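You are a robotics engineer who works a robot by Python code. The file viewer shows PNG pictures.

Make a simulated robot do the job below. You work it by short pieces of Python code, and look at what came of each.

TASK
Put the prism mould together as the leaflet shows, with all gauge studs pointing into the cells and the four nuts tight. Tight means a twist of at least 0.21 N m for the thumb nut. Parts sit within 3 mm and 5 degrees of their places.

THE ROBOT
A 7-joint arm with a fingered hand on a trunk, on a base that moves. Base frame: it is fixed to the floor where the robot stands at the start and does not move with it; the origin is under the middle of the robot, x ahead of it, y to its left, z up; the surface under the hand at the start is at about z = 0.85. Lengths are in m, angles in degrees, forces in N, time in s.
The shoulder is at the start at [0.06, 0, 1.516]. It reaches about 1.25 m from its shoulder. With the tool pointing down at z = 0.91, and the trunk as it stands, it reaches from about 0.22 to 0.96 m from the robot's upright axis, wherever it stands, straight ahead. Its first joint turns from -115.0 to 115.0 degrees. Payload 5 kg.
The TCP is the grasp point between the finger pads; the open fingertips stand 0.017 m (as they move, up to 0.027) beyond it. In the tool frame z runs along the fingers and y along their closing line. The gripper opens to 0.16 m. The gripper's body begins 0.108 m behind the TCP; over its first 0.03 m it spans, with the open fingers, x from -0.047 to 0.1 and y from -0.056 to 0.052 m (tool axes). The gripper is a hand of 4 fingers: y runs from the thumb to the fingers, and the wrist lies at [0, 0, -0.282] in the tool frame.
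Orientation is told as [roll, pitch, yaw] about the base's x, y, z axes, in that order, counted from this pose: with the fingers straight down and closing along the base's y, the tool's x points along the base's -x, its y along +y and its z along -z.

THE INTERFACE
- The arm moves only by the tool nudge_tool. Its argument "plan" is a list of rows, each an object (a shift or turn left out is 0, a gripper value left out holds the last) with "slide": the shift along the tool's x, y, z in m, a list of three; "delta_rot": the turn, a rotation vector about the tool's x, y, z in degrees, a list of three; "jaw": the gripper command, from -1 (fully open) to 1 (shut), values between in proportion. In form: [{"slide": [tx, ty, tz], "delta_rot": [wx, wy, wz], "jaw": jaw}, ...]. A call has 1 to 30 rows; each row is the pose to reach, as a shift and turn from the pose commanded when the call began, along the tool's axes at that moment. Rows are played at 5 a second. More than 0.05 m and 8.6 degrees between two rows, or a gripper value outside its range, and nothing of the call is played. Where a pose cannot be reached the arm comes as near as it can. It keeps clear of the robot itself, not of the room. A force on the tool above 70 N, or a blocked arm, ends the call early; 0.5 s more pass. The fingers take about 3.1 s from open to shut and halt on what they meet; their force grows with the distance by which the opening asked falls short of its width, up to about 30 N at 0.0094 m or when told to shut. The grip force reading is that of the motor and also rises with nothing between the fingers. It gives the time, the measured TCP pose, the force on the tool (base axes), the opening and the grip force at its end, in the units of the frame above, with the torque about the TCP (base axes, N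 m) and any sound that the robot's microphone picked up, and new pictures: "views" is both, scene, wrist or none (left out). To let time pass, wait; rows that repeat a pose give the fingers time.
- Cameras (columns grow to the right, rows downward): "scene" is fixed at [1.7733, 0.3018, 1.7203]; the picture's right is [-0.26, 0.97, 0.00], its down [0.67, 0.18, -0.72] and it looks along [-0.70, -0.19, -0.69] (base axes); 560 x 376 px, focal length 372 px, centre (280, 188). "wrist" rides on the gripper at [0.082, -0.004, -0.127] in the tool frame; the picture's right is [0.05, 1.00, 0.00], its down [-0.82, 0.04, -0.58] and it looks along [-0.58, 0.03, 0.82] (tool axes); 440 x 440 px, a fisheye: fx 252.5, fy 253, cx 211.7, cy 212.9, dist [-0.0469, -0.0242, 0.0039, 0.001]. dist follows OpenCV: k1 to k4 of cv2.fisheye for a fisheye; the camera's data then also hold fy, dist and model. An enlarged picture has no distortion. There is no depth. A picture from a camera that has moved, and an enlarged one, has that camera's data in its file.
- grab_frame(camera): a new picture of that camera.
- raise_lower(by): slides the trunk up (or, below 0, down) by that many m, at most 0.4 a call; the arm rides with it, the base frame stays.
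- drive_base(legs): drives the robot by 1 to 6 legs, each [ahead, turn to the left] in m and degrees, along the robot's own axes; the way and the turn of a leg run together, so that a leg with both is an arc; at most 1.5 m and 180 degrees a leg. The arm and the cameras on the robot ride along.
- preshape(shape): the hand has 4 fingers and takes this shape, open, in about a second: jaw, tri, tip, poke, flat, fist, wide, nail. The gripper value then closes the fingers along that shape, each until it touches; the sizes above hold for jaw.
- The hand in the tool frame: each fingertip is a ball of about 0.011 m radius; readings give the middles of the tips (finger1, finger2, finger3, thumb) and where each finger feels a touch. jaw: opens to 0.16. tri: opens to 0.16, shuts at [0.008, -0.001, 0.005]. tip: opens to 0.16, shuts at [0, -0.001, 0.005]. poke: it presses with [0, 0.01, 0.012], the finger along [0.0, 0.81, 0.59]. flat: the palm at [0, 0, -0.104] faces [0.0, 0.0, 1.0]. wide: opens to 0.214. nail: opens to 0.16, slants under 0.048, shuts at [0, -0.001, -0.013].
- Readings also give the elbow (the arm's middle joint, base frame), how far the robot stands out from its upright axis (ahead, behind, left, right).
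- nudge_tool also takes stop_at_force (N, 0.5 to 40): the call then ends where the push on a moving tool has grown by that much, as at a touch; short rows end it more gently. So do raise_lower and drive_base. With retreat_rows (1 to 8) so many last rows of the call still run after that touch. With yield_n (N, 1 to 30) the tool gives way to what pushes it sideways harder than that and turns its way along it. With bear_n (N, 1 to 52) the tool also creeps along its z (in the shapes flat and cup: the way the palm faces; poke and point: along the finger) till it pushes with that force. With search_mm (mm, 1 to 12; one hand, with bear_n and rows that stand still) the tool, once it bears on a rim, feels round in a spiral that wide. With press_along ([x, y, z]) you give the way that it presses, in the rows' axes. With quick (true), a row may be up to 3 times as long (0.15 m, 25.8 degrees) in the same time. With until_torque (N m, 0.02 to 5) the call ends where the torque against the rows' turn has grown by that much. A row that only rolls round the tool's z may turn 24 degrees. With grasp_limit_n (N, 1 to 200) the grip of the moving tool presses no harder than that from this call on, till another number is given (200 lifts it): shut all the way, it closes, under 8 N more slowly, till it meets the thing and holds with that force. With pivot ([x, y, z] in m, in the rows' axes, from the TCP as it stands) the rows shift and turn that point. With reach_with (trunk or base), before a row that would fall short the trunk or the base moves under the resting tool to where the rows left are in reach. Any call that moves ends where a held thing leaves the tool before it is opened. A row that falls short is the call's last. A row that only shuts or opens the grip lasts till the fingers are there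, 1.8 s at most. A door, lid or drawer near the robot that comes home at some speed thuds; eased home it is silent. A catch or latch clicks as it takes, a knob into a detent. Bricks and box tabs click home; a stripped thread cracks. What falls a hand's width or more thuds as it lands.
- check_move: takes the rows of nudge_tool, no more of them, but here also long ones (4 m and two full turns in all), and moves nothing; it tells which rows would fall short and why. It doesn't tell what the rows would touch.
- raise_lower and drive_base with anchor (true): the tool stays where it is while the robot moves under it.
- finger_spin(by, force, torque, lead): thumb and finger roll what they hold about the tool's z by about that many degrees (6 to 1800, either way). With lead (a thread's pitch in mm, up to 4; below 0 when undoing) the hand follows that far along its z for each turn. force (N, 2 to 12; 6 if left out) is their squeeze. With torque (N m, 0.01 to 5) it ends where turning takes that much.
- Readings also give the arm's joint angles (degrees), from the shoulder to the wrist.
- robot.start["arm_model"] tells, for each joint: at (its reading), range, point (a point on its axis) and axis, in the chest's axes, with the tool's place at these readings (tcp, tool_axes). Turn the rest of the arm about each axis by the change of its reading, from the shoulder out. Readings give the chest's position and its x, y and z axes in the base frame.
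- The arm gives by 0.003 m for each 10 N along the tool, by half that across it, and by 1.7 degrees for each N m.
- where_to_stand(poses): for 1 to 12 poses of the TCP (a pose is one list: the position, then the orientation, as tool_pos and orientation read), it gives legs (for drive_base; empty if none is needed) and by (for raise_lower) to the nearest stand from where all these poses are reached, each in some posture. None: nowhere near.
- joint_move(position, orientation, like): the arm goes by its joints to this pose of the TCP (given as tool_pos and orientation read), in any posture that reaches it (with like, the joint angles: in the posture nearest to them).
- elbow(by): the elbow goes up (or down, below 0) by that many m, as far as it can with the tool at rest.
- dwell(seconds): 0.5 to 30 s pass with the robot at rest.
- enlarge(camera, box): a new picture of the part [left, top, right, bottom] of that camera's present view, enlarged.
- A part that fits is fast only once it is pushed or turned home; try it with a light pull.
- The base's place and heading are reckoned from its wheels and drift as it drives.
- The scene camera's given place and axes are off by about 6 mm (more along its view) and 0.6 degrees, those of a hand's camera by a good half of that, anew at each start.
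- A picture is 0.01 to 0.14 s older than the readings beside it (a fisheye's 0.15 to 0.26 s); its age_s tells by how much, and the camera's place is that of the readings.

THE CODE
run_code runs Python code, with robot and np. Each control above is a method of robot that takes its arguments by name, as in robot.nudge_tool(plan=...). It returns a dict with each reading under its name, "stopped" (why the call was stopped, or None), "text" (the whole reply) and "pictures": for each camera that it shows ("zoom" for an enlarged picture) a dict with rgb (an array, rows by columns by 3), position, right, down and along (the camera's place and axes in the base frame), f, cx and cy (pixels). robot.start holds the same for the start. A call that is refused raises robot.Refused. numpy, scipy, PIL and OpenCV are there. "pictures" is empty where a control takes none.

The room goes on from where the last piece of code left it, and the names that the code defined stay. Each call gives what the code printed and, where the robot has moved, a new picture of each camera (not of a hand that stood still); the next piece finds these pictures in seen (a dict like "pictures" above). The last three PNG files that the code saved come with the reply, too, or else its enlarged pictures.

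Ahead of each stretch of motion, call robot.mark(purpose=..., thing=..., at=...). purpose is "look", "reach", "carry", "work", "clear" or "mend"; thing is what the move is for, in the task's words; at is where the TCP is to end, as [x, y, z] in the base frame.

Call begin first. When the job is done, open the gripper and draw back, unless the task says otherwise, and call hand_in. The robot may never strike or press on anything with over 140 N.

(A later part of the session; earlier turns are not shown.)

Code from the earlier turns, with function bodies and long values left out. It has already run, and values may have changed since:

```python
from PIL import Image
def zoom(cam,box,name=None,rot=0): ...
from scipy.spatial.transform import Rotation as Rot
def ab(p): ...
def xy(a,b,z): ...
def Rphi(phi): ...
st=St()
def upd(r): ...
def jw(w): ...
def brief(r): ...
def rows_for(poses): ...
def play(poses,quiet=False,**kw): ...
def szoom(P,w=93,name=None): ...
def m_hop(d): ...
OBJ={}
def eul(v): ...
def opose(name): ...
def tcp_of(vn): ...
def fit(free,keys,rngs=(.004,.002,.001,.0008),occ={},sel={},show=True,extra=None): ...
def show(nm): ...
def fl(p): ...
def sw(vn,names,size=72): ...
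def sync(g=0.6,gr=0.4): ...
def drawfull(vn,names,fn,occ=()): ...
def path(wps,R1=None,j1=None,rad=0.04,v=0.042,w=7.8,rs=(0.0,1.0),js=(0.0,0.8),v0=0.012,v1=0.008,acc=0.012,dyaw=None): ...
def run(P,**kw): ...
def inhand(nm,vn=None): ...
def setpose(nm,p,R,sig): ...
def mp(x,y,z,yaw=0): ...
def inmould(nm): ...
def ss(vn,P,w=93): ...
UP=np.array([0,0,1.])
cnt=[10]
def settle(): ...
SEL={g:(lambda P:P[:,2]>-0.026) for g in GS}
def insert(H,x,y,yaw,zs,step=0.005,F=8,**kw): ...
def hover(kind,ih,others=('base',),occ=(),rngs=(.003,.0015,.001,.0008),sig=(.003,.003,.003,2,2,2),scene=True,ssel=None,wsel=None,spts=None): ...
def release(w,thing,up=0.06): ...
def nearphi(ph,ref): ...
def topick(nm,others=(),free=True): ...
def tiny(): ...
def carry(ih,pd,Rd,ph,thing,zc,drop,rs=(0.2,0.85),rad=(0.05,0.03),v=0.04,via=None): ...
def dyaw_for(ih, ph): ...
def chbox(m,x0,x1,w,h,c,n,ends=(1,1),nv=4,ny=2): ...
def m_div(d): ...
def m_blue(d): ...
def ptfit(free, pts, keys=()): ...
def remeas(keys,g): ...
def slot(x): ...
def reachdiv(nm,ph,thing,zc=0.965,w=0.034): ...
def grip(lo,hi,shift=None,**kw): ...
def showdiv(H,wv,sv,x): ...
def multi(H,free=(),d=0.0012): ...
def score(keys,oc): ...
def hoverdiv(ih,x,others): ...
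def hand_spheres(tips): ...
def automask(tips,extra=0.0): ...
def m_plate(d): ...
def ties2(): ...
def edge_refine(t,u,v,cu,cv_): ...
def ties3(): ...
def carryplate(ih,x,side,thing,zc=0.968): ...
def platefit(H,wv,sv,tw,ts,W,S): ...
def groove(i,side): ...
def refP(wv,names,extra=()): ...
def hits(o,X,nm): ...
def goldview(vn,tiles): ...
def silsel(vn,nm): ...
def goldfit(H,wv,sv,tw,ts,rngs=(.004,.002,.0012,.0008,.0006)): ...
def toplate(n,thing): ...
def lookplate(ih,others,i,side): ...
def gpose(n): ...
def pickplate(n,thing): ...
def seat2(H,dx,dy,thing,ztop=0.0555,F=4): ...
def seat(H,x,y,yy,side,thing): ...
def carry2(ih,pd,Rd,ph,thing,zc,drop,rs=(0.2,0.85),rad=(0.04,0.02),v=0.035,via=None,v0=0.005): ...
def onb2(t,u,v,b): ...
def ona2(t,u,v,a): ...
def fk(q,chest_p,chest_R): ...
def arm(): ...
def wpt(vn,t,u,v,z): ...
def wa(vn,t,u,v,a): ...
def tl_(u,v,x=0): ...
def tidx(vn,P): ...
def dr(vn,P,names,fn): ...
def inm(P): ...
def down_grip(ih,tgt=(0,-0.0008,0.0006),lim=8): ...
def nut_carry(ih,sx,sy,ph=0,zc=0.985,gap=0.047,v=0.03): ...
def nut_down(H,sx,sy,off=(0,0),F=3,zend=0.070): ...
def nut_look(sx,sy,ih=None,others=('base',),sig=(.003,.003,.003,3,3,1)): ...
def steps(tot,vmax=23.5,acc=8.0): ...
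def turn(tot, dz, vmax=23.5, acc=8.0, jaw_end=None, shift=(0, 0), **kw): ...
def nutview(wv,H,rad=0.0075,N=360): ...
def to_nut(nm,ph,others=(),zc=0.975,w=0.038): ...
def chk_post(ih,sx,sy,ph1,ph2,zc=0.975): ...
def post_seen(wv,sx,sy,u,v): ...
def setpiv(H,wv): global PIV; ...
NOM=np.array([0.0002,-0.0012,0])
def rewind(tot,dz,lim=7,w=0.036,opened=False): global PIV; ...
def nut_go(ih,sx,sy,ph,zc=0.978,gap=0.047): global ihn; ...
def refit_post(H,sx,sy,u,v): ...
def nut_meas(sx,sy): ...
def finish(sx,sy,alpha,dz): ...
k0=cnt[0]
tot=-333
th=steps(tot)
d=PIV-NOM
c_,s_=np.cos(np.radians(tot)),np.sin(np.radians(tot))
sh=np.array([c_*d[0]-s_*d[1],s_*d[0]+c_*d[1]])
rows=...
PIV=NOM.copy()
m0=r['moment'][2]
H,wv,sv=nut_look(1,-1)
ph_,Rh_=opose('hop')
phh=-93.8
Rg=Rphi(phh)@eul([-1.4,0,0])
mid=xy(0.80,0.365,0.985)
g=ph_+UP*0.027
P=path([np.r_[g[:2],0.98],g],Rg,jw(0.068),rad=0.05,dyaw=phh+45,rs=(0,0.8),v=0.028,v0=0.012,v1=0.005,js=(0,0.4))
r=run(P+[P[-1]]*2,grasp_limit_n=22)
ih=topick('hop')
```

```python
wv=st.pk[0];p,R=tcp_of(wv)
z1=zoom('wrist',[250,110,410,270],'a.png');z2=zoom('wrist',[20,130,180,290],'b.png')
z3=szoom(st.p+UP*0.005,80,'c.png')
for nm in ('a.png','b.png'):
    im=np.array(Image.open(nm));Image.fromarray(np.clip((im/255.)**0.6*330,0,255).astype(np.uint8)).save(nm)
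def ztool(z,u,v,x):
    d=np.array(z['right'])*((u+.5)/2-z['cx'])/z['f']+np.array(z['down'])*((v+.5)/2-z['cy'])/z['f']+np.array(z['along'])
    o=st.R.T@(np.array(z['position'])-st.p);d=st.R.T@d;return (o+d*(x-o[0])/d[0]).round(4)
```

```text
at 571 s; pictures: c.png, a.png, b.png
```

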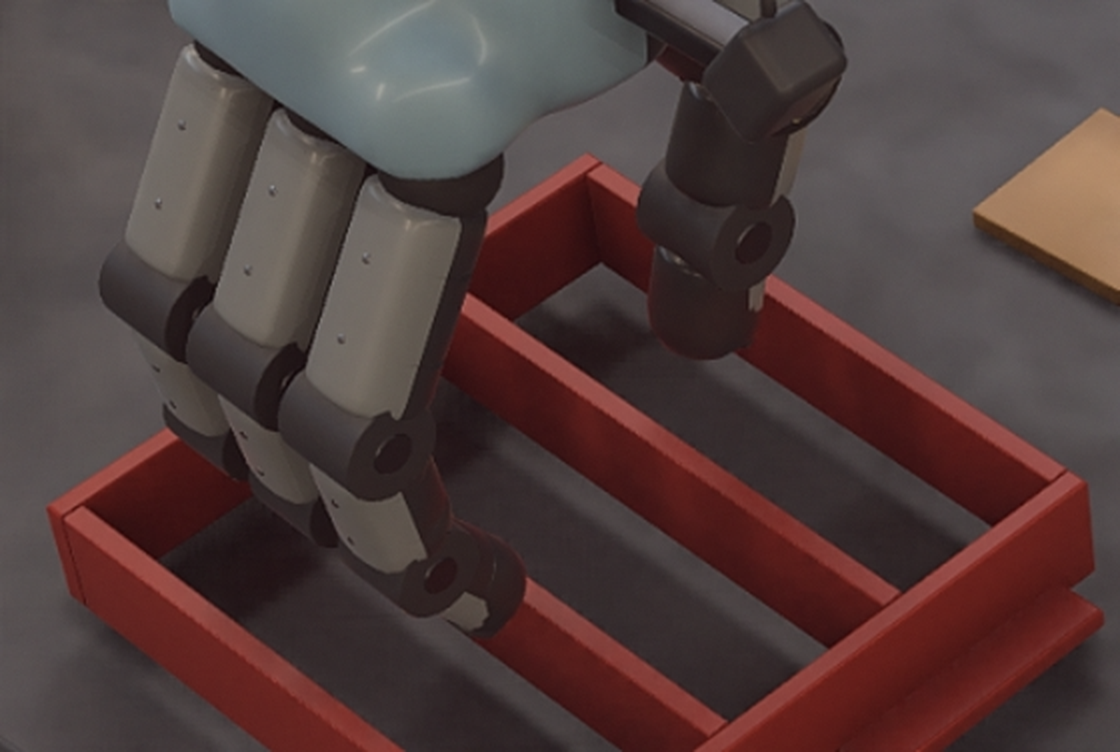

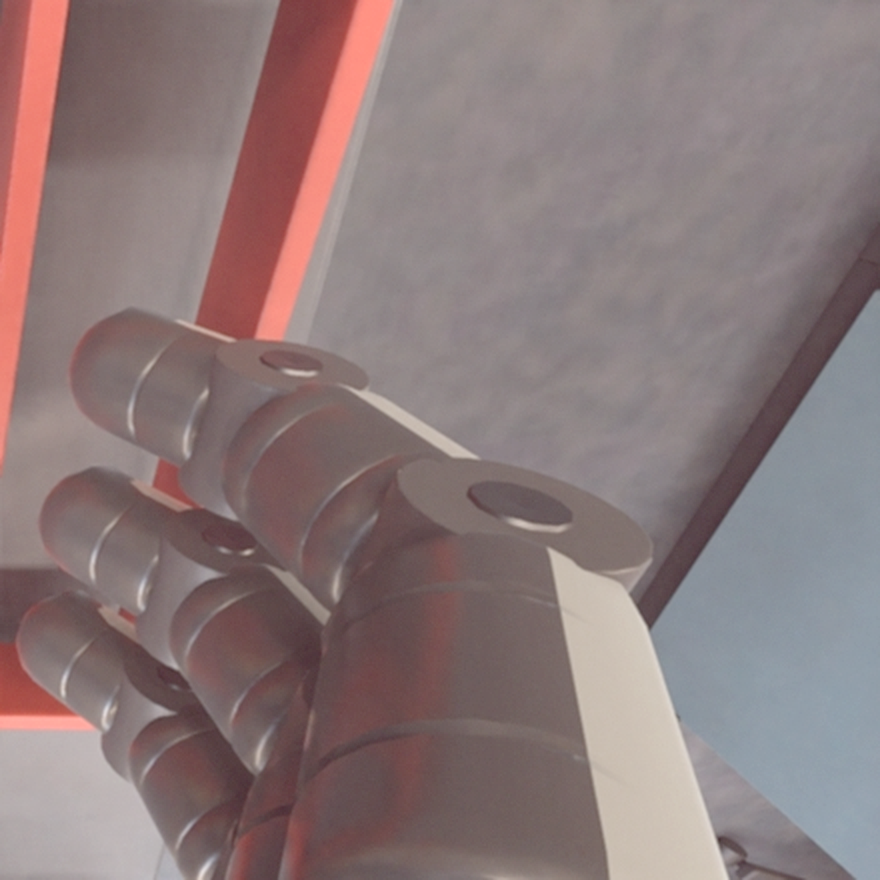

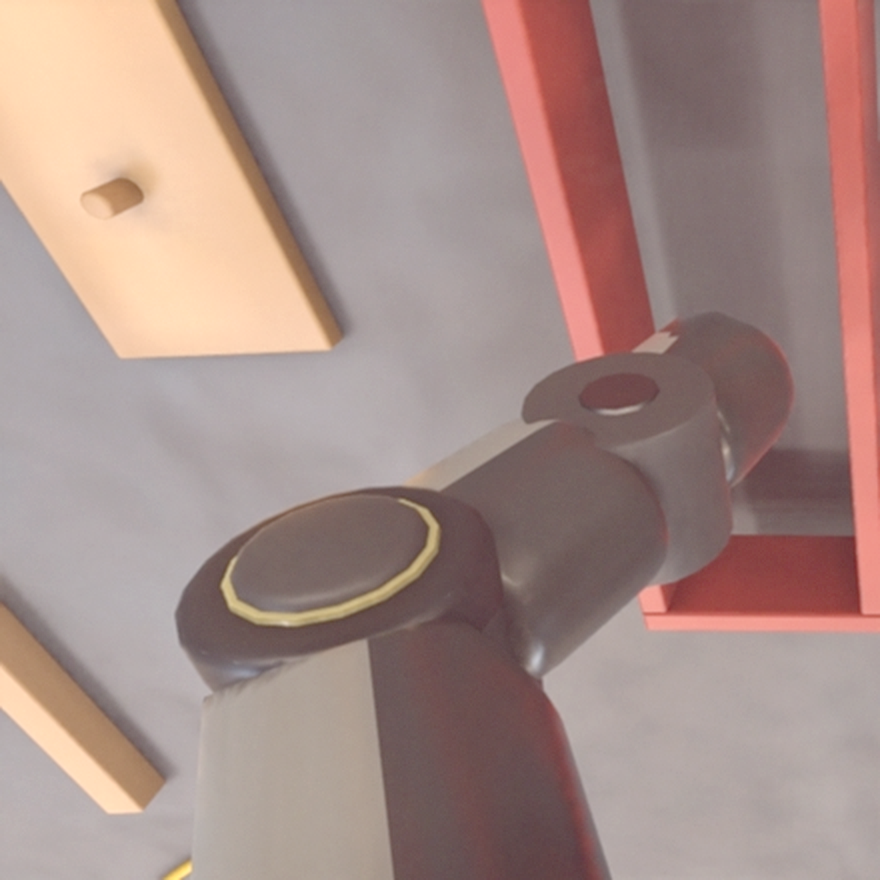

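```python
for x in (0.040,0.0415,0.043): print('f1 dip',ztool(z1,290,362,x),'edge',ztool(z1,368,380,x-0.001),'f2 dip',ztool(z1,228,540,x-0.03),'pip',ztool(z1,520,503,x+0.001))
print('f1 tip',ztool(z1,135,370,0.03),'f2 tip',ztool(z1,92,517,0.0))
for x in (0.012,0.014): print('th ip',ztool(z2,618,392,x),'edge',ztool(z2,524,412,x-0.001))
print('th tip',ztool(z2,722,385,0))
```

```text
f1 dip [ 0.04    0.0589 -0.0116] edge [ 0.039   0.0694 -0.0145] f2 dip [ 0.01    0.0585 -0.0128] pip [ 0.041   0.0659 -0.0523]
f1 dip [ 0.0415  0.0567 -0.0157] edge [ 0.0405  0.0668 -0.0185] f2 dip [ 0.0115  0.0572 -0.0152] pip [ 0.0425  0.0633 -0.0551]
f1 dip [ 0.043   0.0545 -0.0199] edge [ 0.042   0.0643 -0.0224] f2 dip [ 0.013   0.0559 -0.0176] pip [ 0.044   0.0608 -0.0578]
f1 tip [0.03   0.0439 0.0083] f2 tip [0.     0.0429 0.0092]
th ip [ 0.012  -0.0535 -0.0158] edge [ 0.011  -0.0649 -0.0204]
th ip [ 0.014  -0.0521 -0.019 ] edge [ 0.013  -0.0632 -0.0234]
th tip [ 0.     -0.0458  0.0068]
at 571 s; pictures: none, as the robot has not moved
```

```python
d=st.R@(ih[0]-np.array([0.0003,-0.0003,-0.007]));Rg=st.cR@eul([0,0,-0.78]);g=st.cp+d
print(Rot.from_matrix(st.cR.T@Rg).as_rotvec(degrees=True),ab(g))
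P=[(st.cp+d*np.array([a,a,b]),Rg,None) for a,b in ((0.7,0.15),(1,0.42),(1,0.7),(1,0.9),(1,1))]
r=play(P+[(g,Rg,1.0)],quiet=True,grasp_limit_n=22)
if r['gripper_force']<15: r=play([(st.cp,st.cR,1.0)]*2,quiet=True)
brief(r);print(r['fingertips']);settle()
ih=topick('hop');drawfull(st.pk[0],['hop'],'a.png')
```

```text
[-0.   -0.   -0.78] [0.9942 0.2832 0.8838]
t=573.6 ab [0.9933 0.2834 0.8839] rp [1.5, -0.2] phi -93.5 F [-0.3, 0.0, 0.5] M [0.0, -0.04, 0.01] open 0.0526 gf 22.3 q [32.9, 81.7, -5.2, 81.4, 17.3, 16.2, -7.5]  
    touch: [[0.0302, 0.0276, 0.0065], [0.0008, 0.0281, 0.0064], [-0.03, 0.0281, 0.006], [0.0001, -0.0302, 0.0043]]
    joints allow a turn about the tool's z of: [210.0, -230.0]
[[0.0294, 0.0359, 0.0069], [0.0002, 0.0357, 0.0059], [-0.0305, 0.0355, 0.0059], [-0.0001, -0.0388, 0.0042]]
w101/hop:69,0.11
e [-0.0016  0.0003 -0.0005  0.0855 -0.2061 -0.1134] in hand [-0.0005  0.0001 -0.0071] [  1.28   1.3  -89.82]
at 574 s; pictures: scene, wrist, a.png
```

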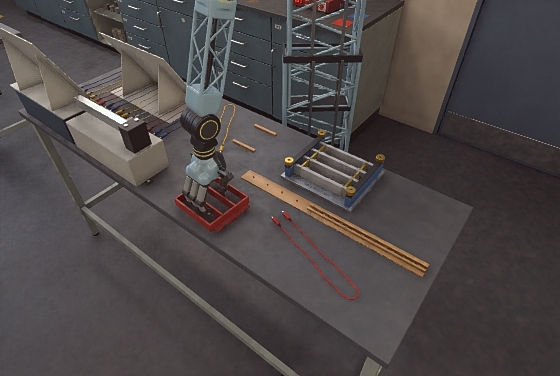

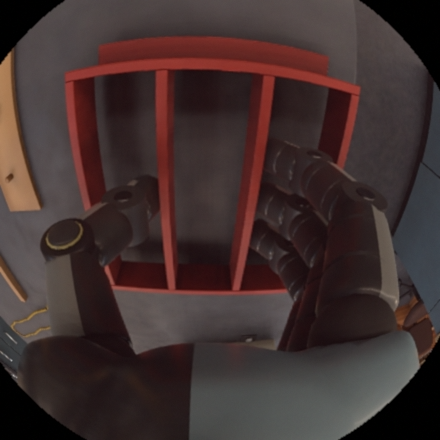

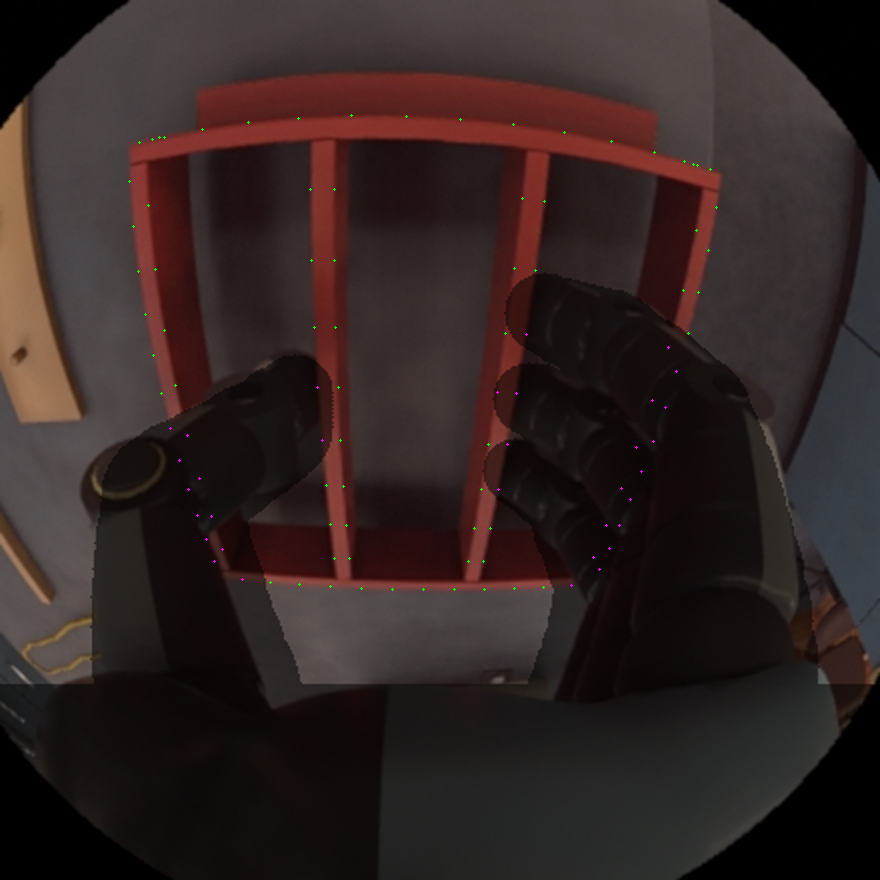

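```python
yw=dyaw_for(ih,-90);print(yw)
pd,Rd=mp(0,0,0.090,yw)
r=carry2(ih,pd,Rd,-90,'hopper',0.995,0.02,rs=(0.1,0.8),rad=(0.05,0.025),v=0.033)
H,wv,sv=hover('hop',ih,others=('base',),occ=('K1','K2','N1','N2','N3','N4'),sig=(.002,.002,.002,2,2,1),spts=[mp(0.08,0.06,0.06)[0],mp(0.08,-0.06,0.06)[0],mp(-0.04,0.09,0.06)[0]])
ih=inhand(H,wv)
drawfull(wv,[H,'base','K2','N1','N3'],'a.png');dr(sv,mp(0.08,0.06,0.06)[0],[H,'base'],'b.png');dr(sv,mp(-0.04,0.09,0.06)[0],[H,'base'],'c.png')
```

```text
-0.0
t=578.3 ab [0.6345 0.5112 0.9479] rp [1.3, 0.0] phi -90.1 F [-0.4, -0.2, -1.7] M [0.02, -0.02, -0.01] open 0.0523 gf 22.0 q [9.9, 71.5, 8.9, 124.0, 29.1, -18.7, 4.3]  
    mean force: [-0.06, 0.01, -2.63]
    touch: [[0.0304, 0.0286, 0.0057], [0.0005, 0.0279, 0.0059], [-0.0298, 0.0278, 0.0061], [-0.0001, -0.0297, 0.0039]]
    joints allow a turn about the tool's z of: [240.0, -310.0]
[[0.029, 0.0353, 0.0063], [0.0002, 0.0357, 0.0059], [-0.0298, 0.0361, 0.0073], [-0.0001, -0.0388, 0.0042]]
w102/H102:69,0.10 w102/base:19,0.22 s102/H102:75,0.10
H102 mould [0.0014 0.0012 0.0906] [ 0.66  0.7  -0.41] hand [-0.0004  0.0002 -0.0069] e [-0.0002  0.0006  0.      0.038  -0.01   -0.0072]
at 578 s; pictures: scene, wrist, a.png, b.png, c.png
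```

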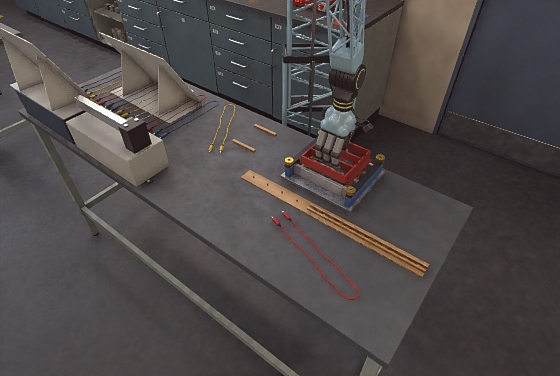

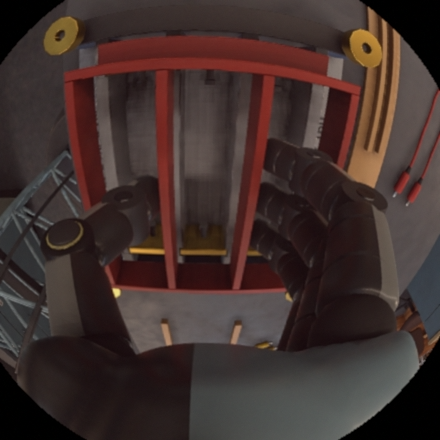

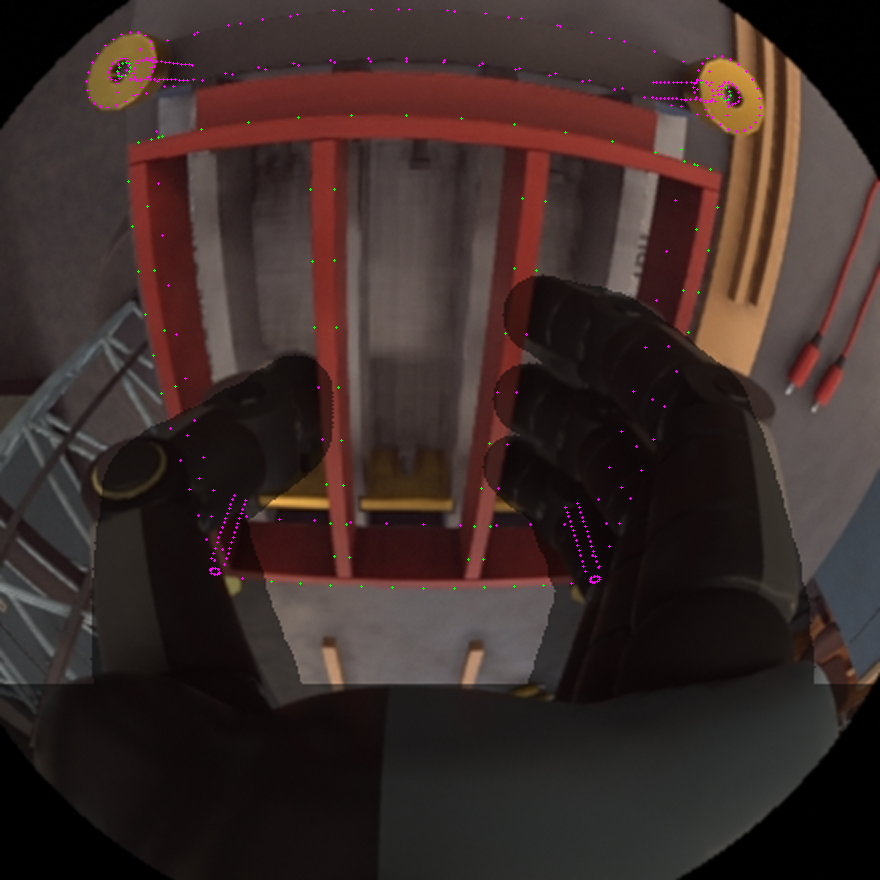

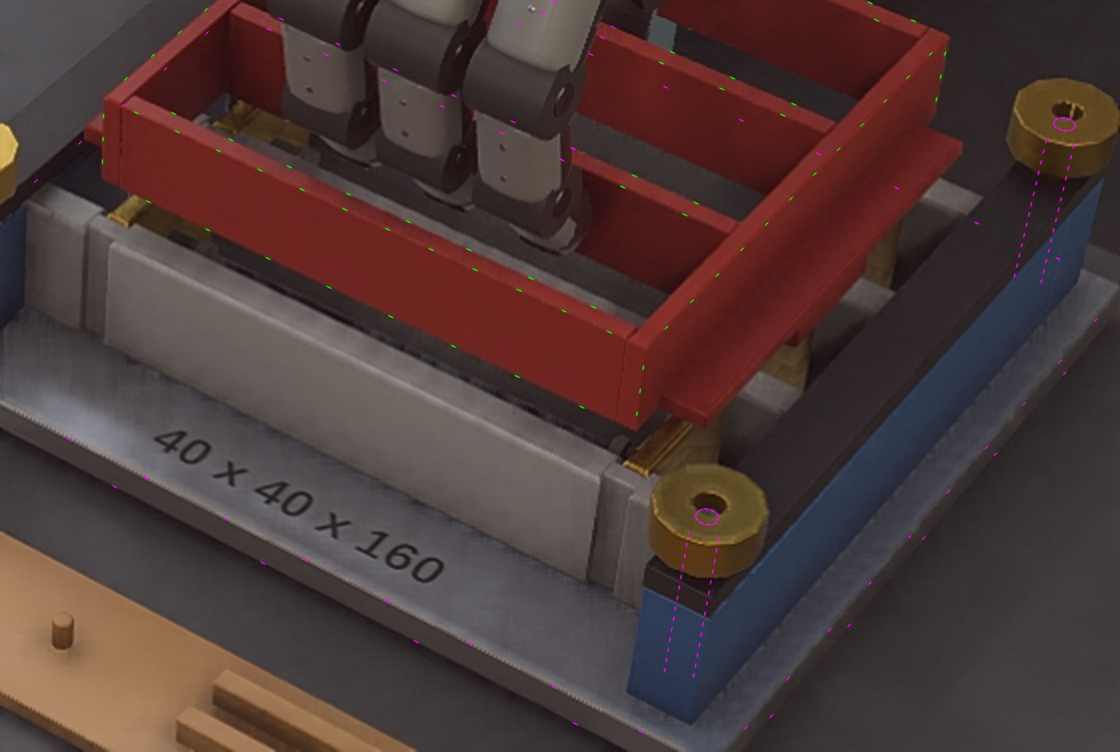

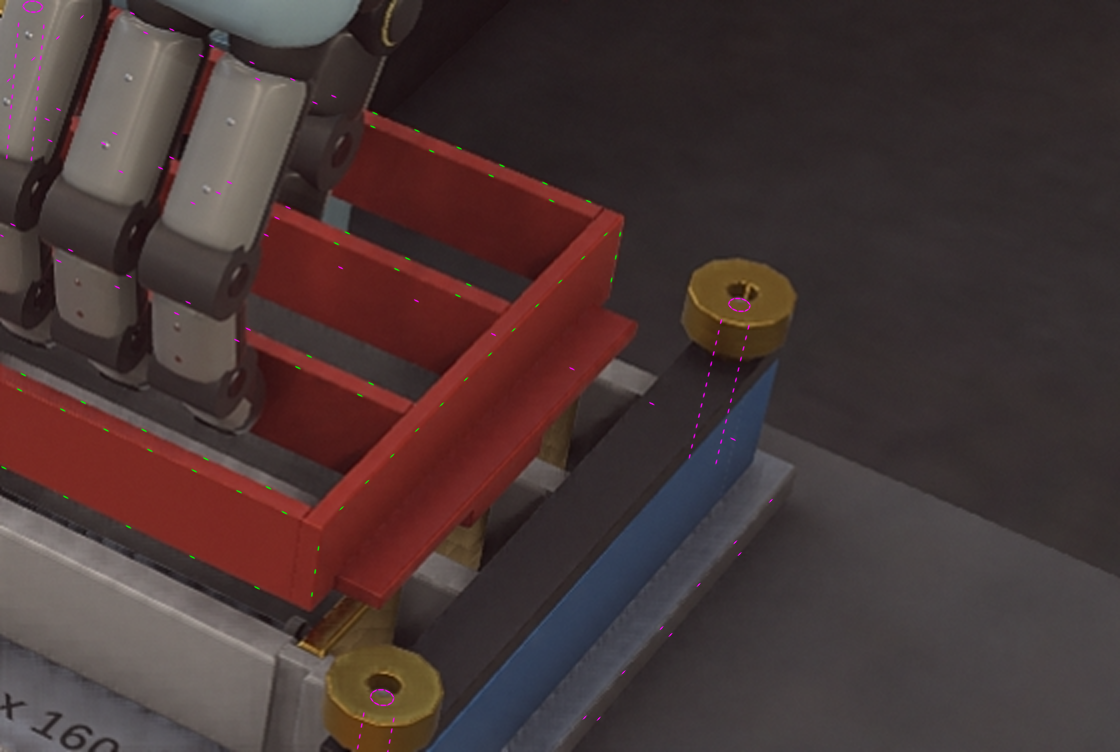

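```python
r=insert(H,0,0,0,[0.087,0.0845,0.083,0.067],step=0.003,F=5)
H,wv,sv=hover('hop',ih,others=('base','N1','N3'),occ=('K1','K2','N2','N4'),sig=(.002,.002,.002,2,2,1),spts=[mp(0.08,0.06,0.05)[0],mp(0.08,-0.06,0.05)[0],mp(-0.04,0.09,0.05)[0]])
drawfull(wv,[H,'base','N1','N3'],'a.png');dr(sv,mp(0.08,0.06,0.05)[0],[H],'b.png');dr(sv,mp(0.08,-0.06,0.05)[0],[H],'c.png')
```

```text
t=580.9 ab [0.6342 0.5131 0.9287] rp [2.4, -0.5] phi -89.8 F [1.0, -1.0, -1.4] M [0.04, 0.04, 0.0] open 0.0507 gf 22.0 q [8.9, 74.0, 8.5, 122.6, 29.1, -20.5, 4.5] STOP stopped in row 9: the force on the tool changed by as much as was asked; the commanded pose now lies on the row's line, as far along as the tool got
    touch: [[0.0308, 0.0278, 0.006], [-0.0001, 0.0276, 0.0056], [-0.0306, 0.0279, 0.0064], [0.0001, -0.0302, 0.0038]]
    joints allow a turn about the tool's z of: [220.0, -310.0]
    stopped in row 9: the force on the tool changed by as much as was asked; the commanded pose now lies on the row's line, as far along as the tool got
part top now at 0.06929953705456815
w103/H103:69,0.12 w103/base:22,0.21 w103/N1:38,0.11 w103/N3:38,0.15 s103/H103:75,0.12
H103 mould [-0.001   0.0006  0.0704] [ 0.   -0.04  0.01] hand [-0.0005 -0.0002 -0.0072] e [-0.0003  0.0003  0.0008 -0.0563  0.0288  0.0361]
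at 581 s; pictures: scene, wrist, a.png, b.png, c.png
```

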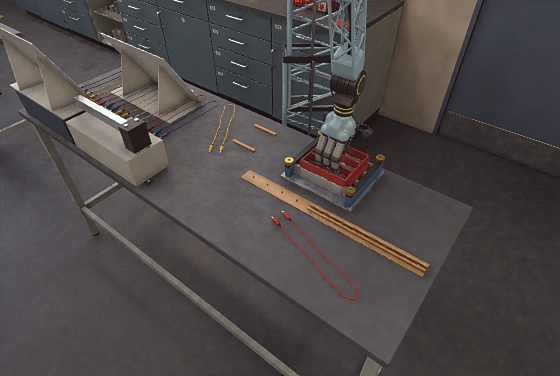

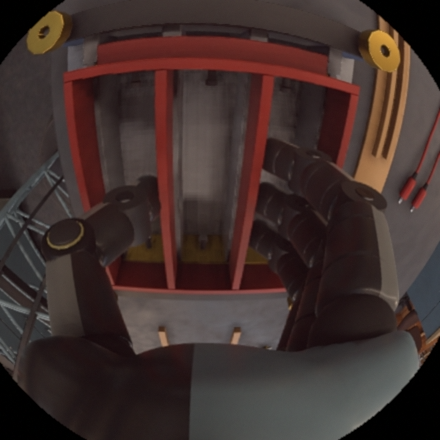

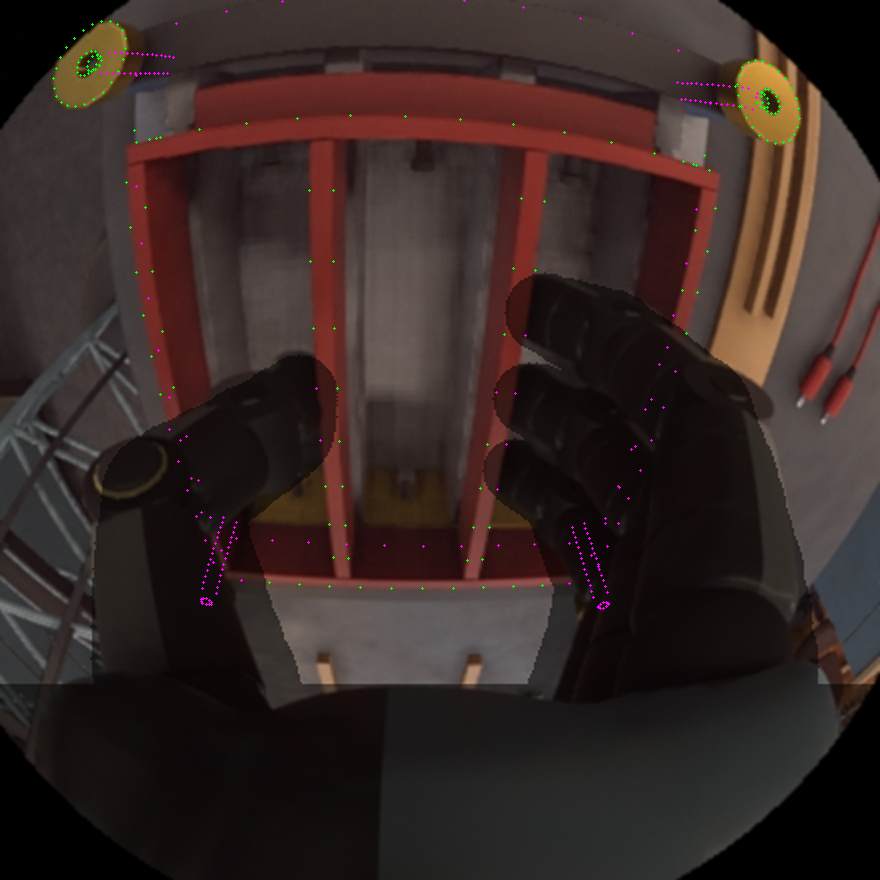

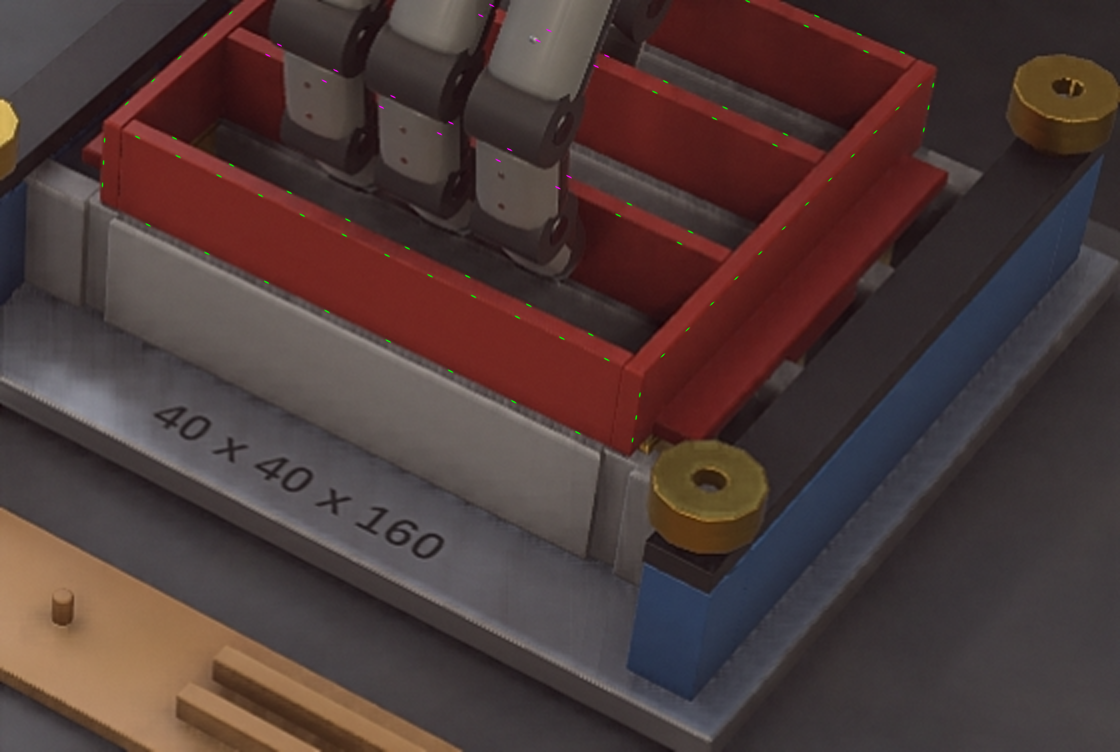

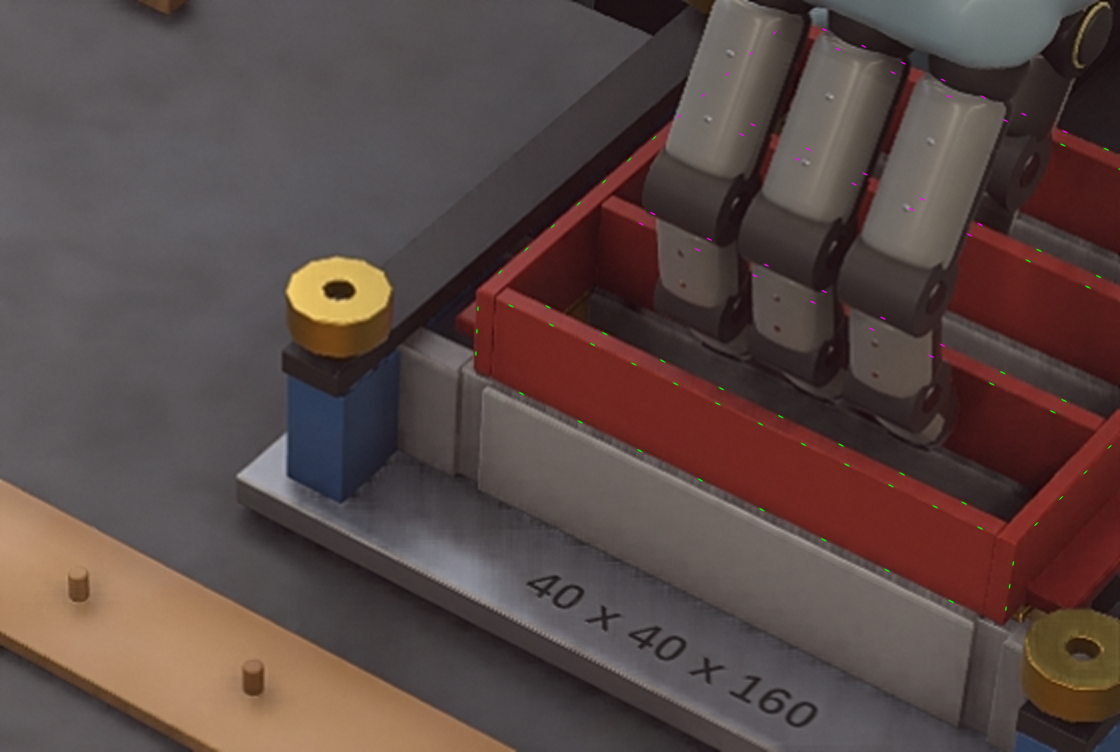

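```python
release(0.064,'hopper',up=0.16)
top=xy(0.655,0.50,1.10)
robot.mark(purpose='clear',thing='hopper',at=fl(top))
P=path([np.r_[st.cp[:2],1.01],top],Rphi(-90),jw(0.10),rad=0.04,rs=(0.35,1.0),js=(0.4,0.9),v=0.03,v0=0.005,v1=0.006,acc=0.008)
print(robot.check_move(plan=rows_for(P))['text'].split('fingertips')[0])
r=run(P+[P[-1]]*2);settle()
Image.fromarray(st.w['rgb']).resize((880,880),Image.LANCZOS).save('w.png')
szoom(mp(0,0,0.04)[0],130,'s.png')
```

```text
every row is in reach

t=584.4 ab [0.6535 0.5005 1.1   ] rp [-0.1, -0.4] phi -89.8 F [0.2, -0.1, -0.5] M [0.0, 0.04, 0.0] open 0.0979 gf 0.0 q [6.2, 50.9, 2.8, 133.4, 31.7, -4.6, 2.9]  
    mean force: [-0.01, 0.03, 0.26]
    joints allow a turn about the tool's z of: [230.0, -300.0]
at 584 s; pictures: scene, wrist, w.png, s.png
```

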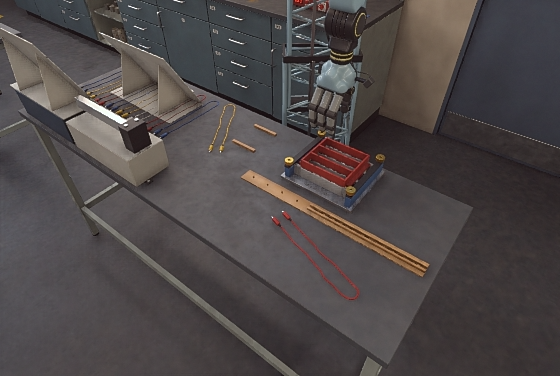

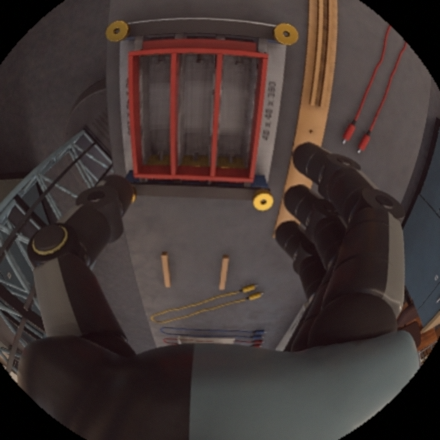

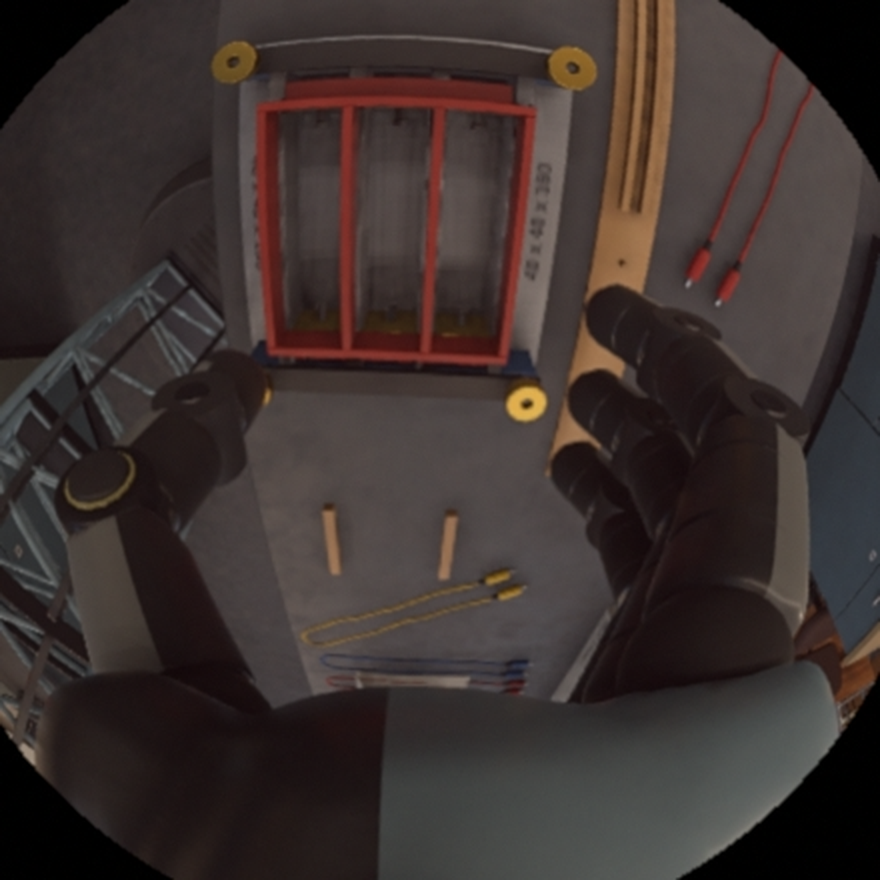

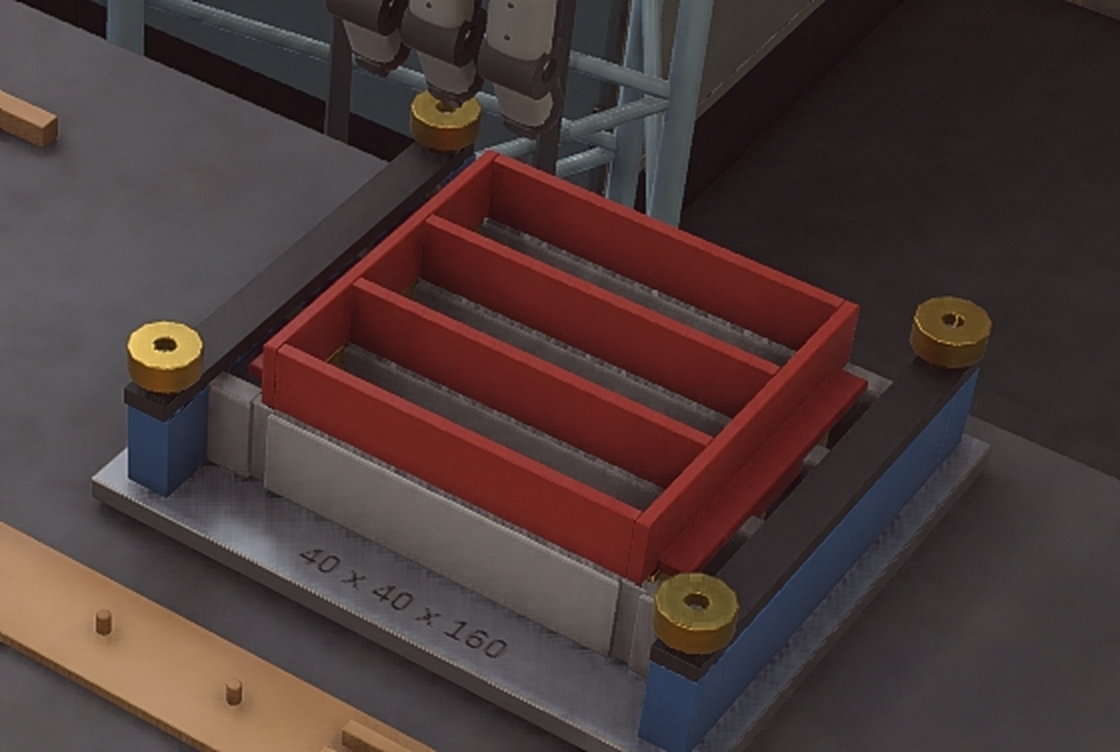

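```python
OBJ['HP']='hop';setpose('HP',*mp(-0.001,0.0006,0.0704,0),(.002,.002,.002,1,1,1))
names=['HP','K1','K2','N1','N2','N3','N4']
for nm in ('K1','K2'):
    p_,R_=opose(nm);setpose(nm,p_,R_,(.0015,.0015,.001,.3,.3,1))
sw('wF',['HP','base','K1','K2','N1','N3','N4'])
ss('sF',[mp(0.09,0.09,0.05)[0],mp(0.09,-0.09,0.05)[0],mp(-0.08,0.09,0.05)[0],mp(-0.08,-0.09,0.05)[0]])
ks=[('wF',n) for n in ('HP','base','K1','K2','N1','N3','N4')]+[('sF',n) for n in ('HP','K1','K2','N1','N3','N4')]
oc={o:[x for x in names if x!=o] for o in names+['base']}
fit(['e_wF','HP','K1','K2','N1','N3','N4'],ks,(.002,.0015,.001,.0008),occ=oc,sel=SEL)
for nm in names: a_,b_=inmould(nm);print(nm,a_,b_.round(1))
z=zoom('wrist',[115,30,285,200],'a.png')
im=np.array(Image.open('a.png'));Image.fromarray(np.clip((im/255.)**0.65*320,0,255).astype(np.uint8)).save('a.png')
szoom(xy(0.82,-0.33,0.87),150,'b.png')
s=robot.grab_frame(camera='scene')['pictures']['scene']['rgb'];s0=robot.start['pictures']['scene']['rgb']
Image.fromarray(np.vstack([s0,s])).resize((1120,1504),Image.LANCZOS).save('c.png')
```

```text
wF/HP:96,0.09 wF/base:62,0.12 wF/K1:62,0.10 wF/K2:60,0.14 wF/N1:38,0.07 wF/N3:38,0.16 wF/N4:38,0.22 sF/HP:112,0.08 sF/K1:63,0.14 sF/K2:76,0.13 sF/N1:38,0.15 sF/N3:38,0.27 sF/N4:38,0.10
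HP [-0.001   0.0001  0.0703] [-0.  -0.   0.1]
K1 [ 0.0009 -0.1185  0.0486] [ 0.5 -0.1  0.2]
K2 [-0.0002  0.1185  0.0484] [-0.  -0.4 -0.2]
N1 [0.1001 0.118  0.067 ] [-0.  0. -0.]
N2 [-0.1    -0.1181  0.0665] [-0. -0.  0.]
N3 [-0.0997  0.1181  0.067 ] [-0.   0.1 -0. ]
N4 [ 0.1001 -0.1179  0.0671] [ 0. -0.  0.]
at 584 s; pictures: a.png, b.png, c.png
```

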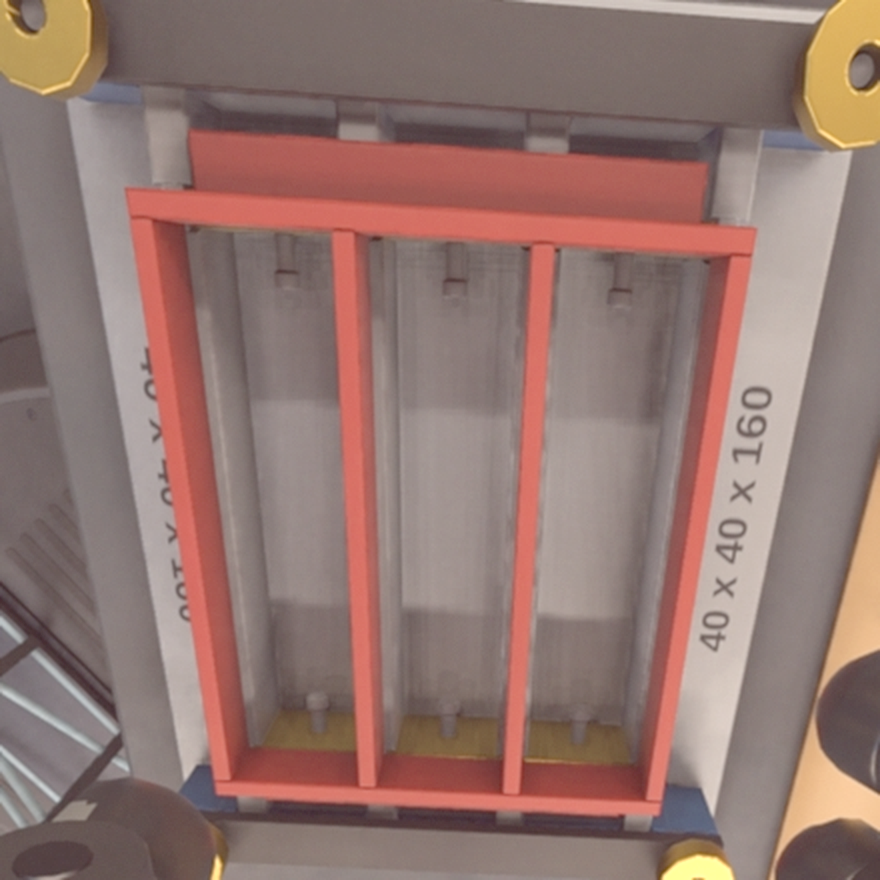

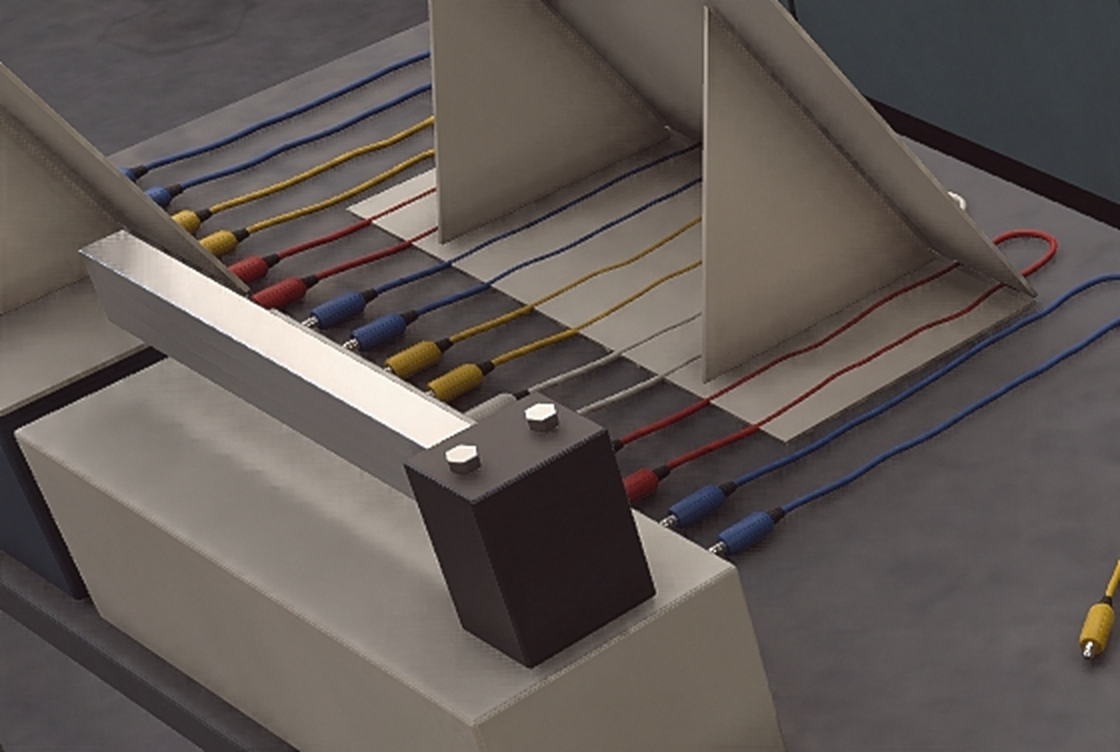

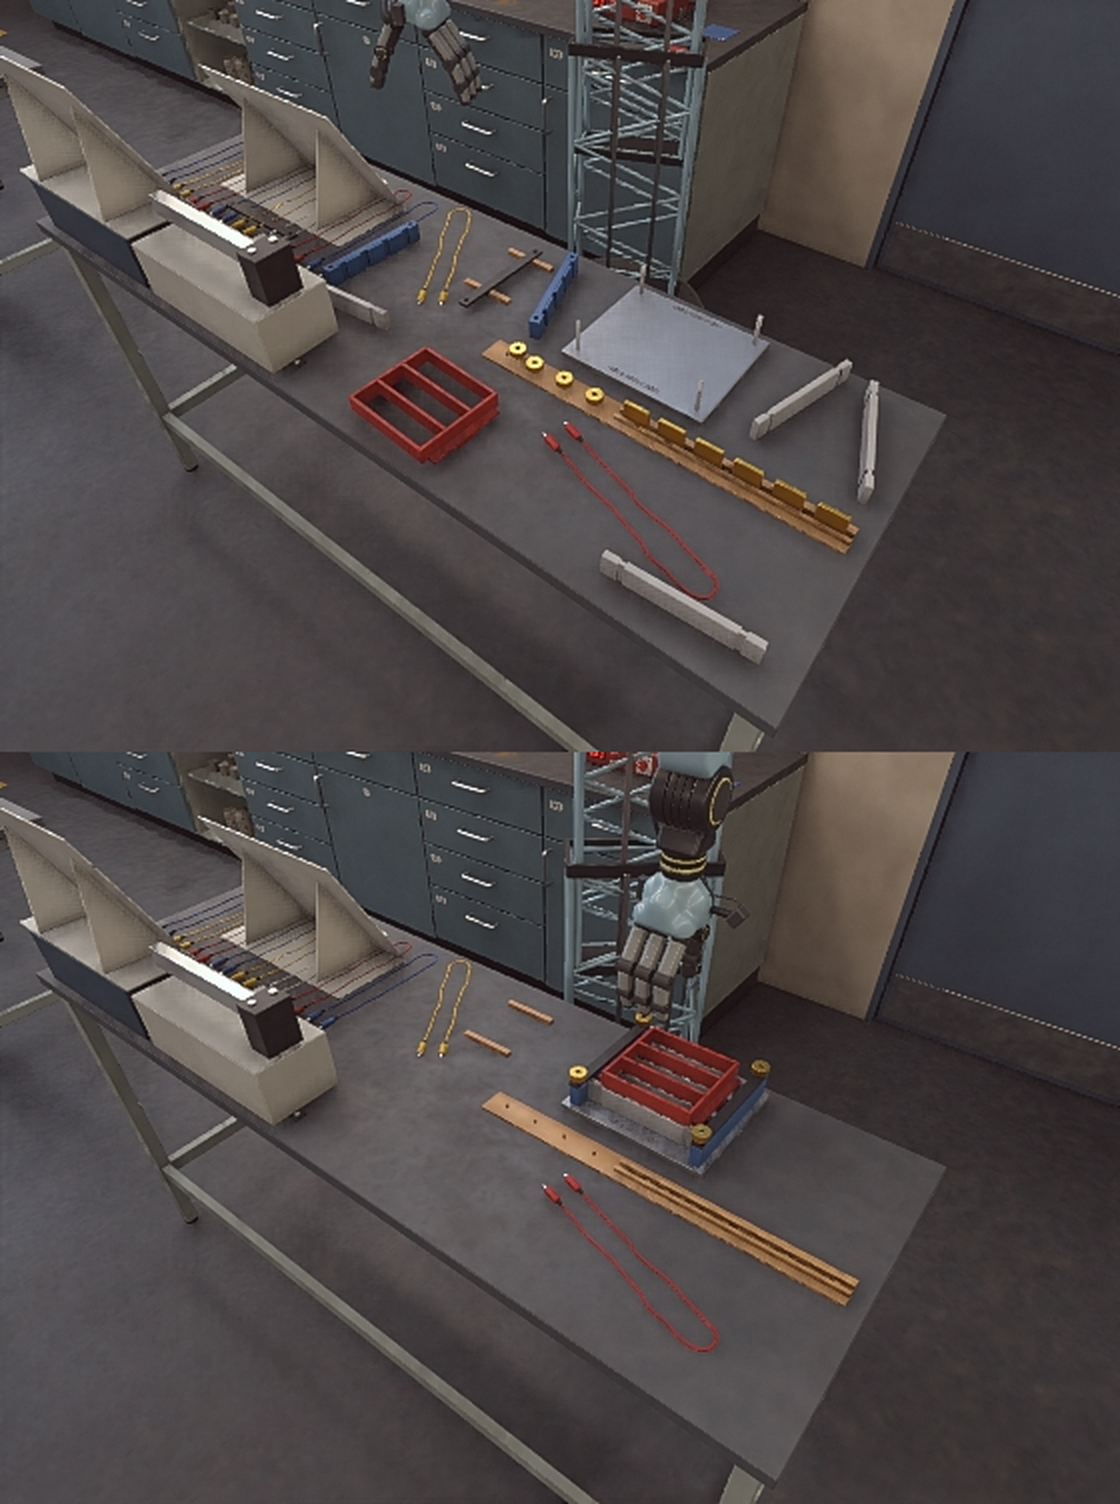

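Request:
hand_in()

```text
Handed in.
```

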